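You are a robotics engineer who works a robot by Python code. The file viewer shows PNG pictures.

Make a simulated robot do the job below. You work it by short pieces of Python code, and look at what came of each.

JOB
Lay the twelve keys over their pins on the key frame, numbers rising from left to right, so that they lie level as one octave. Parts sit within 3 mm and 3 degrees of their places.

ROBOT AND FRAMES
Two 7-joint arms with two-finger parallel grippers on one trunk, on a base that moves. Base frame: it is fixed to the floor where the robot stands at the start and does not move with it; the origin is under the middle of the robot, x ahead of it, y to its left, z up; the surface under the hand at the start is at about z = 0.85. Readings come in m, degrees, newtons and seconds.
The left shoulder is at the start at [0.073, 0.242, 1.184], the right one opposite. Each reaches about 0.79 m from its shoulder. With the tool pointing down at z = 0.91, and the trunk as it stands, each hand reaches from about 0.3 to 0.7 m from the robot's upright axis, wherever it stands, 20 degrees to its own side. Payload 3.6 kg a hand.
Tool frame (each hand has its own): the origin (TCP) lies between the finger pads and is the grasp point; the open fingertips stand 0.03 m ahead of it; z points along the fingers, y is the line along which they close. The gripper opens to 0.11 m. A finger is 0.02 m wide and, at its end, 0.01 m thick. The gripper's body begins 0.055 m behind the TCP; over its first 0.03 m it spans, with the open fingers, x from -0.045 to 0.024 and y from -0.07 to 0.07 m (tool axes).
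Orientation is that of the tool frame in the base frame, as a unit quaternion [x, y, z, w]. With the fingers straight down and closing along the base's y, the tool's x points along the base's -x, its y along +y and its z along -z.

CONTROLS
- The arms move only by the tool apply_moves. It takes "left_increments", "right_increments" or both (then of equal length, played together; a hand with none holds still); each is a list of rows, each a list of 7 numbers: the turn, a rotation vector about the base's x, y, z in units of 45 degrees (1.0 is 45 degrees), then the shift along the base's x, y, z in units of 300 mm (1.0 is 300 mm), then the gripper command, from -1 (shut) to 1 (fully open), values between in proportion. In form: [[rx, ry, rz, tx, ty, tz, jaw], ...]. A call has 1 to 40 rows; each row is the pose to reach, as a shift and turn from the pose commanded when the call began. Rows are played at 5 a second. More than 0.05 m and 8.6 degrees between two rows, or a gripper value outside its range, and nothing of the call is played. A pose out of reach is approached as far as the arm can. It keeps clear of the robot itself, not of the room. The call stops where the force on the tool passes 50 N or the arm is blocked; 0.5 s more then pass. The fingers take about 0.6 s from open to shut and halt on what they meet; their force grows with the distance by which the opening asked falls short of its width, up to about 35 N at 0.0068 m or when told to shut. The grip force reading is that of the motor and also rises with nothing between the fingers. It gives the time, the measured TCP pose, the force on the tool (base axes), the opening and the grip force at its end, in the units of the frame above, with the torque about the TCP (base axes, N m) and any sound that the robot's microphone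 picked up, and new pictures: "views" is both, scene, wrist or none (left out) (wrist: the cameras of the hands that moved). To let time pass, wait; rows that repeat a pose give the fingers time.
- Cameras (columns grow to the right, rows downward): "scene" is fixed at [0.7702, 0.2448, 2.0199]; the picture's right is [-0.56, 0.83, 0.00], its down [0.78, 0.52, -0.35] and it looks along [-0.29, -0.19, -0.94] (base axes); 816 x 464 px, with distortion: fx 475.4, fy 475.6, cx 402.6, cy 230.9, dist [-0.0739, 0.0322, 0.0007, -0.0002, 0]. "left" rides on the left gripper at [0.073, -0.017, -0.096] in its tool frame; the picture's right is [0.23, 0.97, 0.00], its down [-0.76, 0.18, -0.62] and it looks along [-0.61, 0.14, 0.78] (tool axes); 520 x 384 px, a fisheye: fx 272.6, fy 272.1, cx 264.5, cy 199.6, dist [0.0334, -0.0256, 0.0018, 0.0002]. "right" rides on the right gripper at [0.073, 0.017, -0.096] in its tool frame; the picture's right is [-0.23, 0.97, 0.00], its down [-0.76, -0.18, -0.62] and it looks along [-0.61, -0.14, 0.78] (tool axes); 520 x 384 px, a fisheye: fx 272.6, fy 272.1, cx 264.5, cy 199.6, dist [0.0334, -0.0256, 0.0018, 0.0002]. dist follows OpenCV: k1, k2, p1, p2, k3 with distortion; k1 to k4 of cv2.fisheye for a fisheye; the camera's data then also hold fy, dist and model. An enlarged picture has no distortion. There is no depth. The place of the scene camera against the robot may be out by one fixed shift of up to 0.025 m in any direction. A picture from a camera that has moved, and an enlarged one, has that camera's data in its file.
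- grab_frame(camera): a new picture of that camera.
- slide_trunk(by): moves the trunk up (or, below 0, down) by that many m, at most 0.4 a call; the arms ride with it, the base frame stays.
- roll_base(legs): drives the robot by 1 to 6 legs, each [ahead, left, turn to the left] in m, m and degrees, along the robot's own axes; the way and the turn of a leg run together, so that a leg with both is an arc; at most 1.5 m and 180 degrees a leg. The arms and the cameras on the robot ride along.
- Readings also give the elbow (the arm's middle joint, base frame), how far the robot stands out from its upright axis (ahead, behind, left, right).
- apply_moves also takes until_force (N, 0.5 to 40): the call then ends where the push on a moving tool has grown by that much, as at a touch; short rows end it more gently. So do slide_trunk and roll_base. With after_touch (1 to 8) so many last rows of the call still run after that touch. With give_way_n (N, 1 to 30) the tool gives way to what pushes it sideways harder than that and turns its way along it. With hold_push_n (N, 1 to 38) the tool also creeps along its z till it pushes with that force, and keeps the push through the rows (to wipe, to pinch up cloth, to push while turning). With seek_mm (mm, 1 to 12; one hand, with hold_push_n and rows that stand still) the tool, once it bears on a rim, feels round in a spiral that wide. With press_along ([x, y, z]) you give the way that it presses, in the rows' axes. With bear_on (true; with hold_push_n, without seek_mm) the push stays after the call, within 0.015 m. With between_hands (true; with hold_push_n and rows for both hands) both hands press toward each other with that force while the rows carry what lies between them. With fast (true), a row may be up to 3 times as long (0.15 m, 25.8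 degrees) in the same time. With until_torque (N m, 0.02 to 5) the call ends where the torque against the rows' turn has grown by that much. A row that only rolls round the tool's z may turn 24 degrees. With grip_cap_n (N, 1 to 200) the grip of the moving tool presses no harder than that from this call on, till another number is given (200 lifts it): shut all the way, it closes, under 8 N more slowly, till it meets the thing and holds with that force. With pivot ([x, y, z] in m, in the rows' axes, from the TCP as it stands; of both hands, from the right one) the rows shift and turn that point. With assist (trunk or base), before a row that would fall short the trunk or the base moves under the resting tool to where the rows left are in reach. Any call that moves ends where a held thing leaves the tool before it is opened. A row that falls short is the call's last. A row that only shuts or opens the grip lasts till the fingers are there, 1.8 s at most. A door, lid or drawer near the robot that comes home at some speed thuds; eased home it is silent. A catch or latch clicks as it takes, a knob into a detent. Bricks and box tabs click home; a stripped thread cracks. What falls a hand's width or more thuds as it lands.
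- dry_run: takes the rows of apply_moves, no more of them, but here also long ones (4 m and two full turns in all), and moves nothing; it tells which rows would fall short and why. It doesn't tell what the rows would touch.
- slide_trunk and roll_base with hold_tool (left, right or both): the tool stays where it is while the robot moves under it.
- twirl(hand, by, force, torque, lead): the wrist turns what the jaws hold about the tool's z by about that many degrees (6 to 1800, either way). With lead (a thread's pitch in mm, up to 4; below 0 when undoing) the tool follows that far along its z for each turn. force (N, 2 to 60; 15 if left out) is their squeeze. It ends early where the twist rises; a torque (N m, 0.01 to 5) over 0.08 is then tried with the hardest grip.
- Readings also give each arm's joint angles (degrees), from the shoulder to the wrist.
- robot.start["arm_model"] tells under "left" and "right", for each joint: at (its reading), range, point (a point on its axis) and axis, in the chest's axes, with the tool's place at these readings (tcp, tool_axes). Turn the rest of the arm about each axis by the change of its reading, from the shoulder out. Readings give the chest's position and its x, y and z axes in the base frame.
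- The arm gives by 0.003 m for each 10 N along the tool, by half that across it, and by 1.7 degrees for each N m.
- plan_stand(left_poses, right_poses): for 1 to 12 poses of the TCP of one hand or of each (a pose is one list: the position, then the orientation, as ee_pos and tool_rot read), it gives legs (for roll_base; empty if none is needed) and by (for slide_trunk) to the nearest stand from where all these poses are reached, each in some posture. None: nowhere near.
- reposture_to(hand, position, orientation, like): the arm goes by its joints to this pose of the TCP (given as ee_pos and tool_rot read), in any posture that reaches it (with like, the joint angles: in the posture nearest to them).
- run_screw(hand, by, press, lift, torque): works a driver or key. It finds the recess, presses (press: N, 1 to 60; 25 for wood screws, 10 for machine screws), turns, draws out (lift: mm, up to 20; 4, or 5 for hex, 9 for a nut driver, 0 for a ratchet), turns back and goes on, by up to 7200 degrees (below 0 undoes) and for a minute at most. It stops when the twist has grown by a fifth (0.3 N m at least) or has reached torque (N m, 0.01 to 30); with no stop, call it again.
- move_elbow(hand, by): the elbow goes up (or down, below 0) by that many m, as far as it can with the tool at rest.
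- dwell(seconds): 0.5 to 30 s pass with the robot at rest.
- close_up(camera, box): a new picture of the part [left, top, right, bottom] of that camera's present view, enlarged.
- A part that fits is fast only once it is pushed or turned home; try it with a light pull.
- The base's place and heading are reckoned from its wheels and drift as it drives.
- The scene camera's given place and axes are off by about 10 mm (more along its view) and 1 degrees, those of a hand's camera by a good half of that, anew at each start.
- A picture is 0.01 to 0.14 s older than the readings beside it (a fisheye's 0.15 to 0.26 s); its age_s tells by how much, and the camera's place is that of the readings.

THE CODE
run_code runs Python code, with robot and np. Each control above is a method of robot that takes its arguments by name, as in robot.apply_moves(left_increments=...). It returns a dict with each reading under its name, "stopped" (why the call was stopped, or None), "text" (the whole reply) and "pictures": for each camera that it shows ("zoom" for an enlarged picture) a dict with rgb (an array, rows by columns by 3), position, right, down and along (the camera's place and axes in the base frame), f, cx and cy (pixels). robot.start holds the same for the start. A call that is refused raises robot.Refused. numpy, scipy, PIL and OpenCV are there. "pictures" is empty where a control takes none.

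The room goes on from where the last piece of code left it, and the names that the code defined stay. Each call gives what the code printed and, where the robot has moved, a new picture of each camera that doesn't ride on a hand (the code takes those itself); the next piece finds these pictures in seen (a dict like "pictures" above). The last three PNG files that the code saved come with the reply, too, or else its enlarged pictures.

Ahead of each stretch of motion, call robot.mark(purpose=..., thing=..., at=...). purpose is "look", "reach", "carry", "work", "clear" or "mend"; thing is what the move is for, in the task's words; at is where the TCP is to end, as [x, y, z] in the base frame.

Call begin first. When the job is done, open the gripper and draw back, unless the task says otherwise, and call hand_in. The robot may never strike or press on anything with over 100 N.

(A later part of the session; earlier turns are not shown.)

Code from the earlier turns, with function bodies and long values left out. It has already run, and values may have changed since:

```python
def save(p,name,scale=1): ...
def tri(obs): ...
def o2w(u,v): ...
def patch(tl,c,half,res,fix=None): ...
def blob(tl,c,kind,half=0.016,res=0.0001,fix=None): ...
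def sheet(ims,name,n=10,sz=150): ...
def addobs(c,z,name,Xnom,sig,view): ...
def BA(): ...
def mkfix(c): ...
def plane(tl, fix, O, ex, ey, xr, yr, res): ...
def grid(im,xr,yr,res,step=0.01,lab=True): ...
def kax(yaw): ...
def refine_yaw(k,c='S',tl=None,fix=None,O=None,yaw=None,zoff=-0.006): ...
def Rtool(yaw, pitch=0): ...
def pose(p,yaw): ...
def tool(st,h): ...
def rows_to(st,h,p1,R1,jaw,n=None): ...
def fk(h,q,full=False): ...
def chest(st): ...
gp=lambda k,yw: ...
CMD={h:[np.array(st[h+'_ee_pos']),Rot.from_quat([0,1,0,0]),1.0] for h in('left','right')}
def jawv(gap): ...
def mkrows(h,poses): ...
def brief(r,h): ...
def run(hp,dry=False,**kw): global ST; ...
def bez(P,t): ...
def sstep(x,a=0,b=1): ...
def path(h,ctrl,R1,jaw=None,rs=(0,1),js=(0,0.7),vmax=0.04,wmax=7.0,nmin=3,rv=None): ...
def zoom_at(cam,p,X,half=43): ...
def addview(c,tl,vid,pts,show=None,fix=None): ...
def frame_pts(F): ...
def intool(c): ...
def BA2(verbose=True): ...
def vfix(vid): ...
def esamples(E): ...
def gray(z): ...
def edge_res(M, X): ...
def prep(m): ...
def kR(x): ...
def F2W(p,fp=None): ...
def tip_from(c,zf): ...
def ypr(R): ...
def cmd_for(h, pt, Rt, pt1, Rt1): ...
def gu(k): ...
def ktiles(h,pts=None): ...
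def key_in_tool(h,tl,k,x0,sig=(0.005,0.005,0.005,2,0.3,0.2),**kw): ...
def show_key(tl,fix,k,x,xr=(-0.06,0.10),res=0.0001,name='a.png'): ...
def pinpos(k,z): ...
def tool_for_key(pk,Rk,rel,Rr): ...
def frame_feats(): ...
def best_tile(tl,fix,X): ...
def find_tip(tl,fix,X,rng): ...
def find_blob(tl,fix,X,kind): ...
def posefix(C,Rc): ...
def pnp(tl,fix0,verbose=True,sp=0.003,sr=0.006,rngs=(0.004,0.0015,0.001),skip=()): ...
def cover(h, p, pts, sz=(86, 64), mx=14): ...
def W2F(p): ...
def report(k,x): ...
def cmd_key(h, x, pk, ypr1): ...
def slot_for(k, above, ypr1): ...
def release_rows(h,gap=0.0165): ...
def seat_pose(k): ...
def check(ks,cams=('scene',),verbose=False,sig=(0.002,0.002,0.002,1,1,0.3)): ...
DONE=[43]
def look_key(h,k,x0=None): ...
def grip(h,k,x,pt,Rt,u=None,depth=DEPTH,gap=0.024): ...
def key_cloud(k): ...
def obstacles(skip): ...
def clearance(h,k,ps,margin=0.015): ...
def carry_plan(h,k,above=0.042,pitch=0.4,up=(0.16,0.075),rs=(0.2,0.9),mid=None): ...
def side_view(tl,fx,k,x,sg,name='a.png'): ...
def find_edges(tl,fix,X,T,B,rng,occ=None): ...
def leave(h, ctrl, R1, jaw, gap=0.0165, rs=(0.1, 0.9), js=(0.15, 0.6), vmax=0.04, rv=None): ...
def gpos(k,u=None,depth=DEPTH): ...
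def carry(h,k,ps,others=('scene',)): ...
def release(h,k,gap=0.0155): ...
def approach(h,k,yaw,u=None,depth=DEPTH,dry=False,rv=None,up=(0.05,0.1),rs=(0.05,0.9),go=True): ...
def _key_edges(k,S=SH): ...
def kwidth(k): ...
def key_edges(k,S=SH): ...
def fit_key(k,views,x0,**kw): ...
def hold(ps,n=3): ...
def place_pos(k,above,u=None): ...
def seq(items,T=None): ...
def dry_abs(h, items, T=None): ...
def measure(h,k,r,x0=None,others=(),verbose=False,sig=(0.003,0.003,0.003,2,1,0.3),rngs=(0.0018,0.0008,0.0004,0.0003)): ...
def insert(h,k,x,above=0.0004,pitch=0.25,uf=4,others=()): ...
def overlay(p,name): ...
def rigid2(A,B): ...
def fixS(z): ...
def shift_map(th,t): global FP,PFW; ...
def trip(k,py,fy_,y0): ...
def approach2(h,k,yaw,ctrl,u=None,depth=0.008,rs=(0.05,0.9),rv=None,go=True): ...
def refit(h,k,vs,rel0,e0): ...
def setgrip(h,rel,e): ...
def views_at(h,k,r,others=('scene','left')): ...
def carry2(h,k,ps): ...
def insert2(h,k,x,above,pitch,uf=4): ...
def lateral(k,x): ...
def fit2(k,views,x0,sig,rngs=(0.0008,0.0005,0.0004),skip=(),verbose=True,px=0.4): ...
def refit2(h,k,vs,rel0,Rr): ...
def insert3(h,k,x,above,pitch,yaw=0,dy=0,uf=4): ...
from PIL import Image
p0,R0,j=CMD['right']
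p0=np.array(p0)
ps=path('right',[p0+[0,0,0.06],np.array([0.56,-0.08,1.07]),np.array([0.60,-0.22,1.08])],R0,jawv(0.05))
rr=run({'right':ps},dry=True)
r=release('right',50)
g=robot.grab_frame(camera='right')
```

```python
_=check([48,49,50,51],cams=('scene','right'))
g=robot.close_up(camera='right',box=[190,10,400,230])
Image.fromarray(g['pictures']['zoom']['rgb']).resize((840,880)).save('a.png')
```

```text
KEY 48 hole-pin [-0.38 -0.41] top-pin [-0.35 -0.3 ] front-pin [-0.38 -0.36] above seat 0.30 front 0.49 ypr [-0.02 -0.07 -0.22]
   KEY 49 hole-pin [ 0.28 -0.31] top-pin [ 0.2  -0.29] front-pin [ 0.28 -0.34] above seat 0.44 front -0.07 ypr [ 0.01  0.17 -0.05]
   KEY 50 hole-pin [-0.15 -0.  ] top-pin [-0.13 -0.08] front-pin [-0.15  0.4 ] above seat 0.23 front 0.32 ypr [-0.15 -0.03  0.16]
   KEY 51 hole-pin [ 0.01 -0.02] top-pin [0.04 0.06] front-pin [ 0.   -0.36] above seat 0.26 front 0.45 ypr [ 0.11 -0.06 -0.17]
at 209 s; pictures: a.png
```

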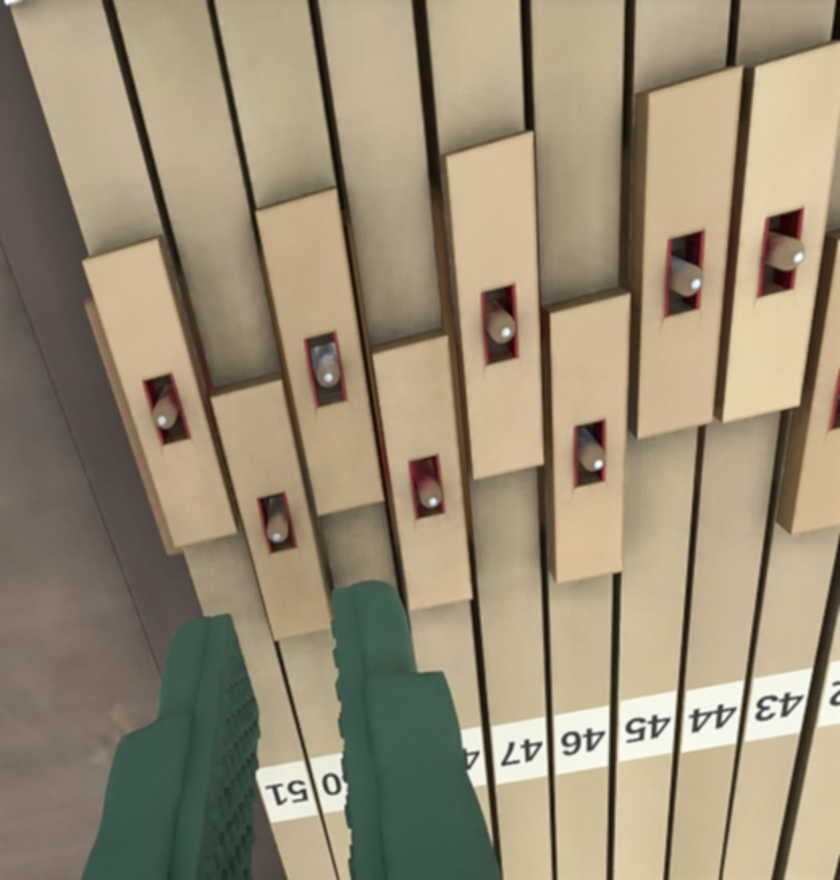

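```python
p0,R0,j=CMD['right']; p0=np.array(p0)
end=np.array([0.60,-0.22,1.08])
ps=path('right',[p0+[0,0,0.05],np.array([0.56,-0.08,1.075]),end],R0,jawv(0.06),js=(0.15,0.8))
rr=run({'right':ps},dry=True)
robot.mark(purpose='clear',thing='key 50',at=list(map(float,end)))
r=run({'right':ps},views='both')
_=check(list(range(40,52)),cams=('scene',))
g=robot.close_up(camera='scene',box=[300,165,520,385])
Image.fromarray(g['pictures']['zoom']['rgb']).resize((1000,1000)).save('a.png')
Image.fromarray(r['pictures']['right']['rgb']).resize((1040,768)).save('b.png')
```

```text
right t 211.3 stop None pos [0.6004, -0.2193, 1.0809] rot [-0.081, 0.997, -0.005, 0.001] F [-0.2, 0.9, 0.6] T [0.01, -0.02, -0.01] gap 0.0594 grip 0.1 q [95.4, 114.0, -83.9, 129.6, -125.6, 116.4, -165.4]
   > right joints allow a turn about the tool's z of: [360.0, -10.0]
   cmd [ 0.6  -0.22  1.08] err mm [0.4 0.7 0.9] deg [0.1938 0.322  0.0263]
   KEY 40 hole-pin [ 0.04 -0.24] top-pin [ 0.05 -0.28] front-pin [0.03 0.41] above seat -0.32 front -0.29 ypr [-0.21 -0.01  0.09]
   KEY 41 hole-pin [-0.4  -0.24] top-pin [-0.22 -0.31] front-pin [-0.39 -0.04] above seat -1.69 front -0.73 ypr [-0.07 -0.36  0.14]
   KEY 42 hole-pin [-0.67 -0.16] top-pin [-0.64 -0.1 ] front-pin [-0.67 -0.33] above seat -1.31 front -1.13 ypr [ 0.05 -0.06 -0.14]
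   KEY 43 hole-pin [-0.43 -0.43] top-pin [-0.19 -0.43] front-pin [-0.43  0.49] above seat -1.85 front -0.53 ypr [-0.34 -0.49 -0.  ]
   KEY 44 hole-pin [ 0.11 -0.12] top-pin [ 0.12 -0.06] front-pin [ 0.1  -0.31] above seat -0.41 front -0.33 ypr [ 0.06 -0.03 -0.12]
   KEY 45 hole-pin [-0.37  0.21] top-pin [-0.35  0.26] front-pin [-0.36  0.15] above seat -0.36 front -0.27 ypr [ 0.02 -0.03 -0.11]
   KEY 46 hole-pin [-0.1  -0.01] top-pin [-0.   -0.01] front-pin [-0.1   0.37] above seat -1.28 front -0.74 ypr [-0.14 -0.2   0.01]
   KEY 47 hole-pin [-0.24  0.02] top-pin [-0.2  -0.04] front-pin [-0.24  0.3 ] above seat -1.42 front -1.17 ypr [-0.09 -0.08  0.13]
   KEY 48 hole-pin [-0.68 -0.44] top-pin [-0.63 -0.44] front-pin [-0.68 -0.33] above seat -1.08 front -0.85 ypr [-0.04 -0.09 -0.  ]
   KEY 49 hole-pin [-0.28 -0.49] top-pin [-0.24 -0.52] front-pin [-0.28 -0.34] above seat -1.53 front -1.21 ypr [-0.05 -0.1   0.07]
   KEY 50 hole-pin [-0.85 -0.3 ] top-pin [-0.57 -0.34] front-pin [-0.84  0.29] above seat -1.64 front -0.07 ypr [-0.22 -0.58  0.08]
   KEY 51 hole-pin [-0.15 -0.12] top-pin [-0.12 -0.1 ] front-pin [-0.16 -0.41] above seat -0.51 front -0.29 ypr [ 0.09 -0.07 -0.03]
at 211 s; pictures: scene, a.png, b.png
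```

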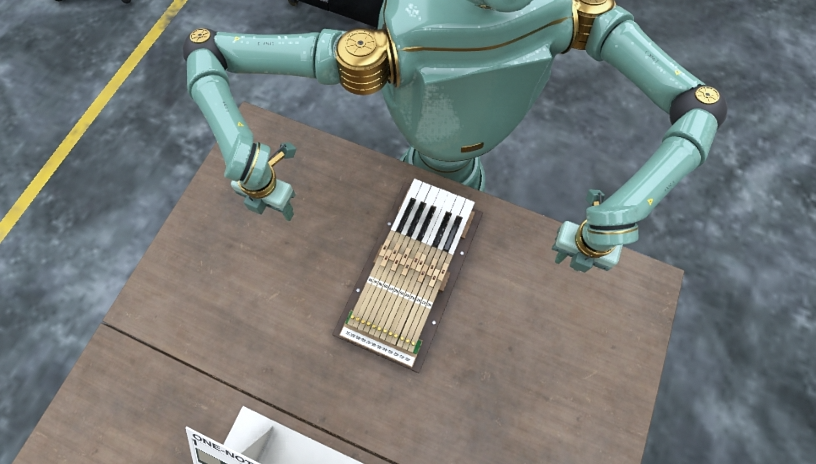

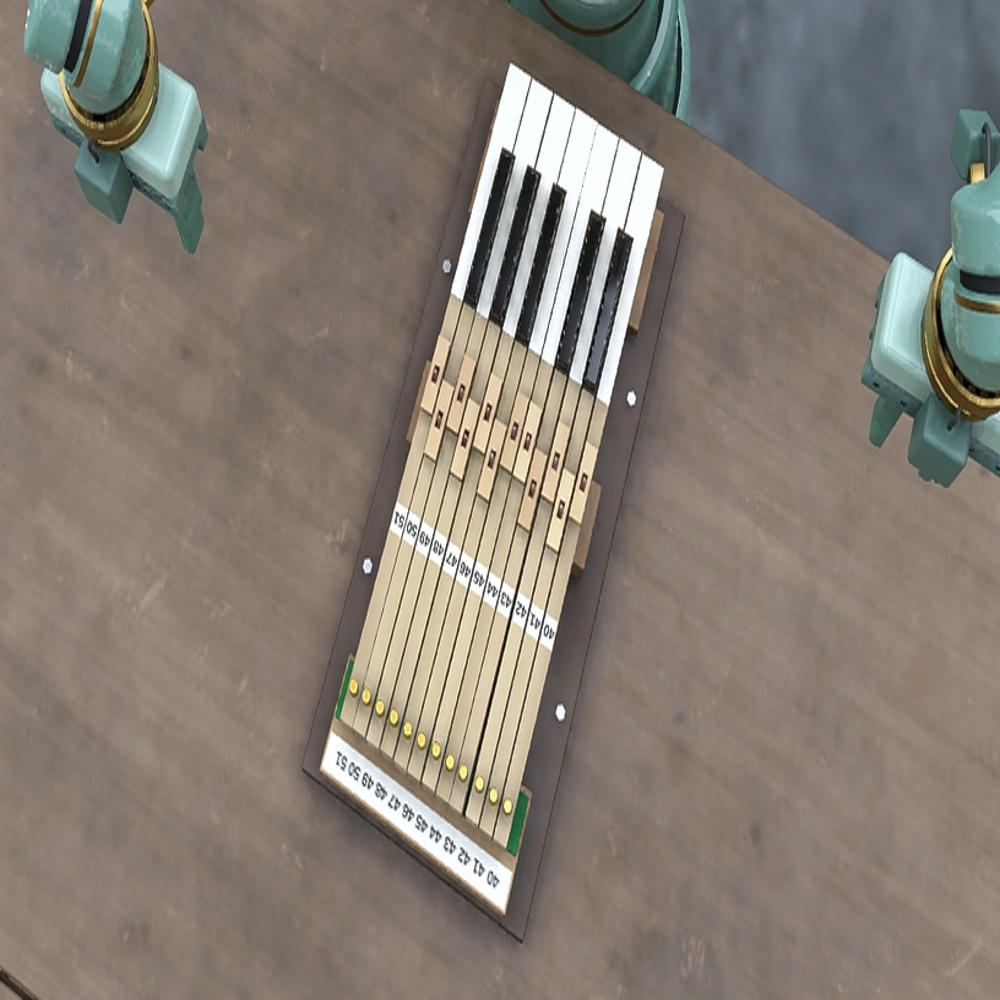

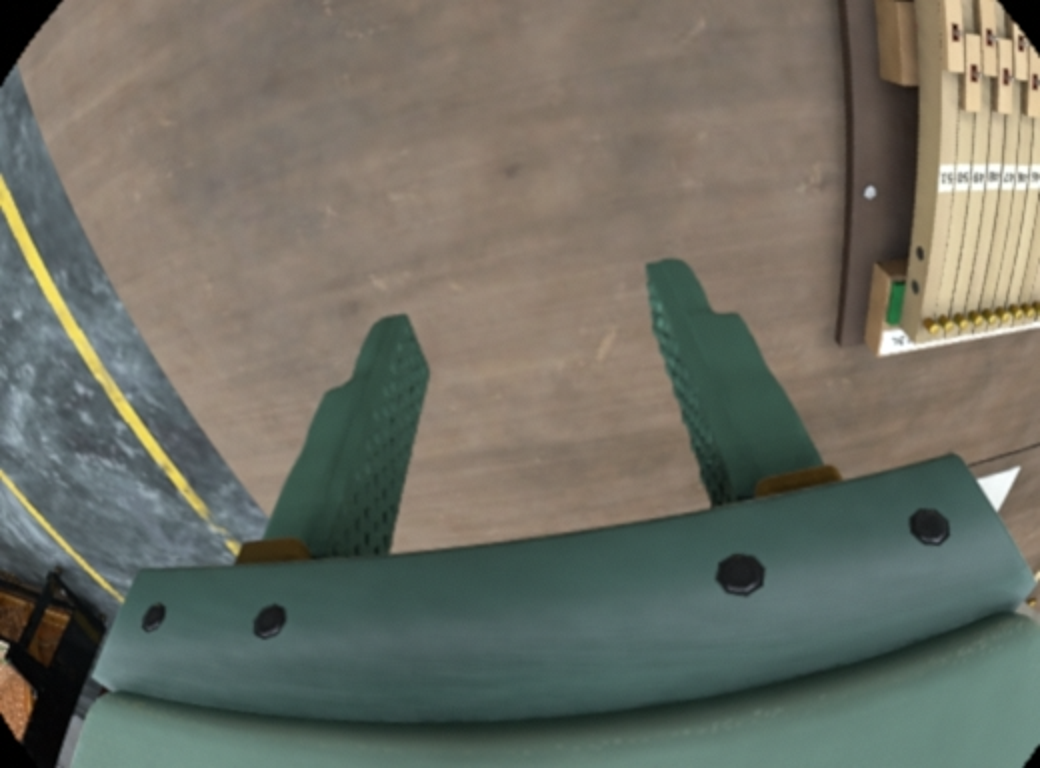

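```python
_=check(list(range(40,52)),cams=('scene','left','right'))
def z(cam,box):
    g=robot.close_up(camera=cam,box=box); return Image.fromarray(g['pictures']['zoom']['rgb'])
a=z('scene',[360,170,520,261]); b=z('scene',[315,285,475,376])
W=Image.new('RGB',(a.width,a.height*2)); W.paste(a,(0,0)); W.paste(b,(0,a.height)); W.resize((int(W.width*1.3),int(W.height*1.3))).save('a.png')
l=robot.grab_frame(camera='left'); Image.fromarray(l['pictures']['left']['rgb']).resize((1040,768)).save('b.png')
z('right',[420,0,520,190]).resize((1040,768)).save('c.png')
```

```text
KEY 40 hole-pin [ 0.19 -0.3 ] top-pin [ 0.15 -0.27] front-pin [0.18 0.34] above seat 0.12 front -0.14 ypr [-0.21  0.09 -0.06]
   KEY 41 hole-pin [ 0.25 -0.15] top-pin [ 0.19 -0.24] front-pin [0.25 0.01] above seat 0.02 front -0.32 ypr [-0.06  0.13  0.18]
   KEY 42 hole-pin [-0.2   0.03] top-pin [-0.26 -0.04] front-pin [-0.2  -0.18] above seat -0.04 front -0.44 ypr [0.06 0.13 0.14]
   KEY 43 hole-pin [ 0.34 -0.3 ] top-pin [ 0.26 -0.3 ] front-pin [0.34 0.48] above seat 0.03 front -0.37 ypr [-0.29  0.15  0.  ]
   KEY 44 hole-pin [ 0.3  -0.13] top-pin [ 0.25 -0.  ] front-pin [ 0.3  -0.35] above seat 0.05 front -0.32 ypr [ 0.07  0.11 -0.27]
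   KEY 45 hole-pin [-0.19  0.31] top-pin [-0.24  0.3 ] front-pin [-0.18  0.21] above seat 0.09 front -0.22 ypr [0.03 0.1  0.03]
   KEY 46 hole-pin [0.36 0.2 ] top-pin [0.3  0.15] front-pin [0.36 0.54] above seat 0.05 front -0.23 ypr [-0.13  0.11  0.1 ]
   KEY 47 hole-pin [0.27 0.21] top-pin [0.22 0.15] front-pin [0.27 0.48] above seat 0.01 front -0.32 ypr [-0.09  0.11  0.12]
   KEY 48 hole-pin [-0.31 -0.23] top-pin [-0.37 -0.26] front-pin [-0.31 -0.1 ] above seat 0.05 front -0.24 ypr [-0.05  0.11  0.07]
   KEY 49 hole-pin [ 0.24 -0.27] top-pin [ 0.19 -0.28] front-pin [ 0.24 -0.15] above seat 0.01 front -0.29 ypr [-0.04  0.1   0.01]
   KEY 50 hole-pin [-0.1  -0.06] top-pin [-0.16 -0.06] front-pin [-0.1   0.32] above seat 0.04 front -0.28 ypr [-0.14  0.12  0.01]
   KEY 51 hole-pin [0.05 0.04] top-pin [-0.    0.01] front-pin [ 0.04 -0.28] above seat 0.09 front -0.23 ypr [0.1  0.11 0.07]
at 211 s; pictures: a.png, b.png, c.png
```

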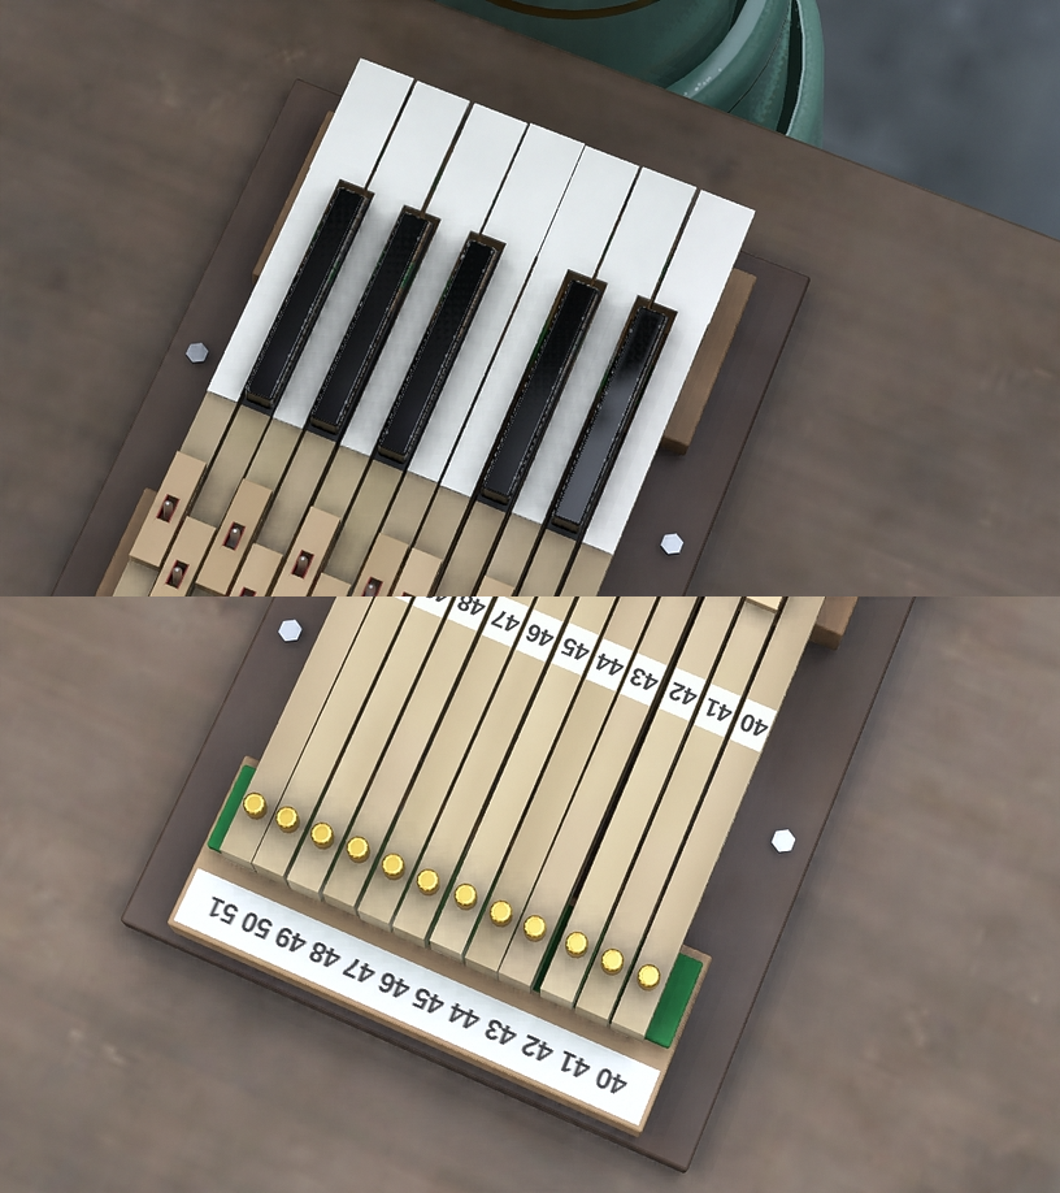

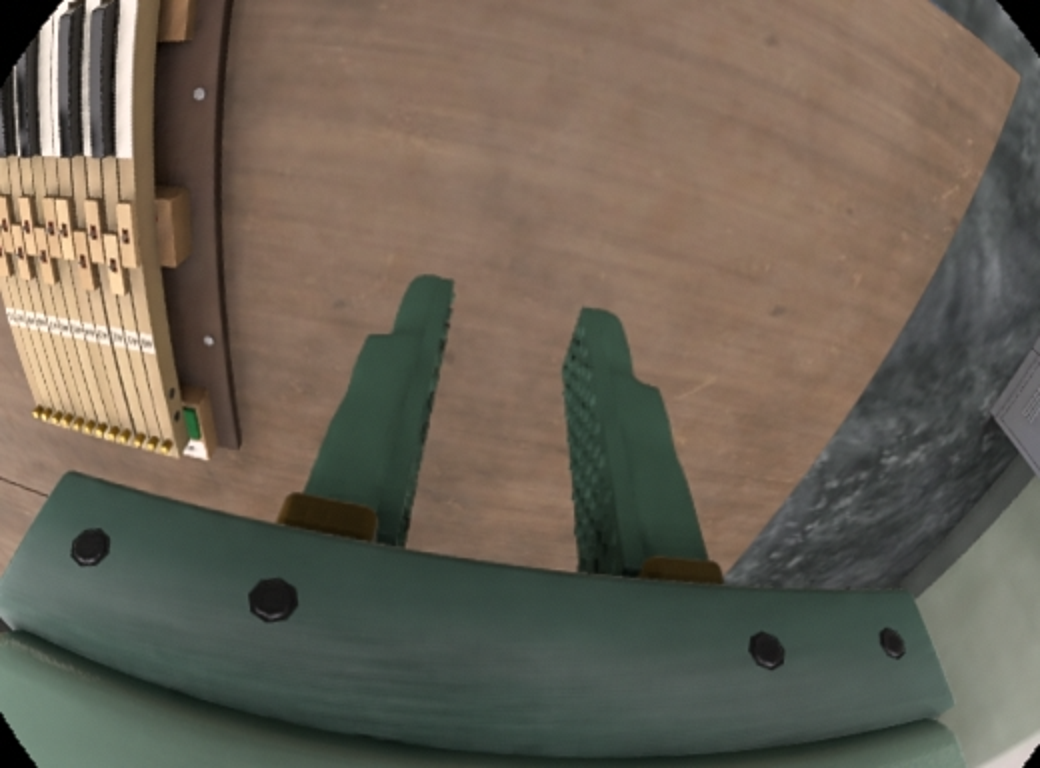

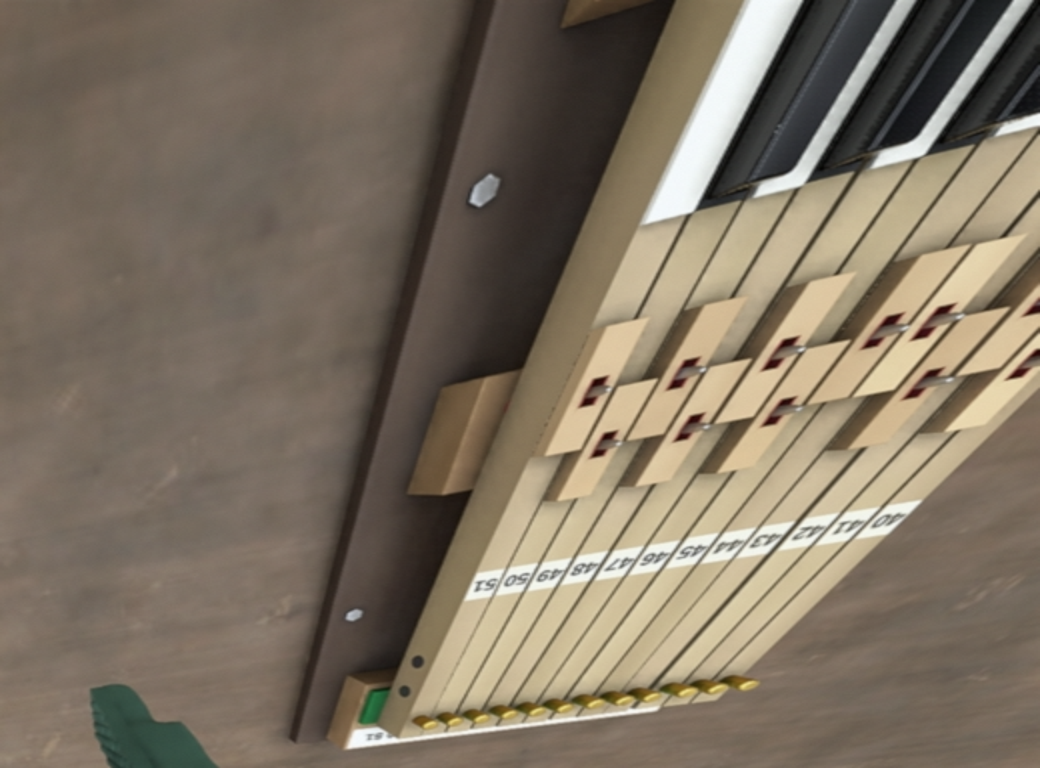

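Request:
hand_in()

```text
Handed in.
```

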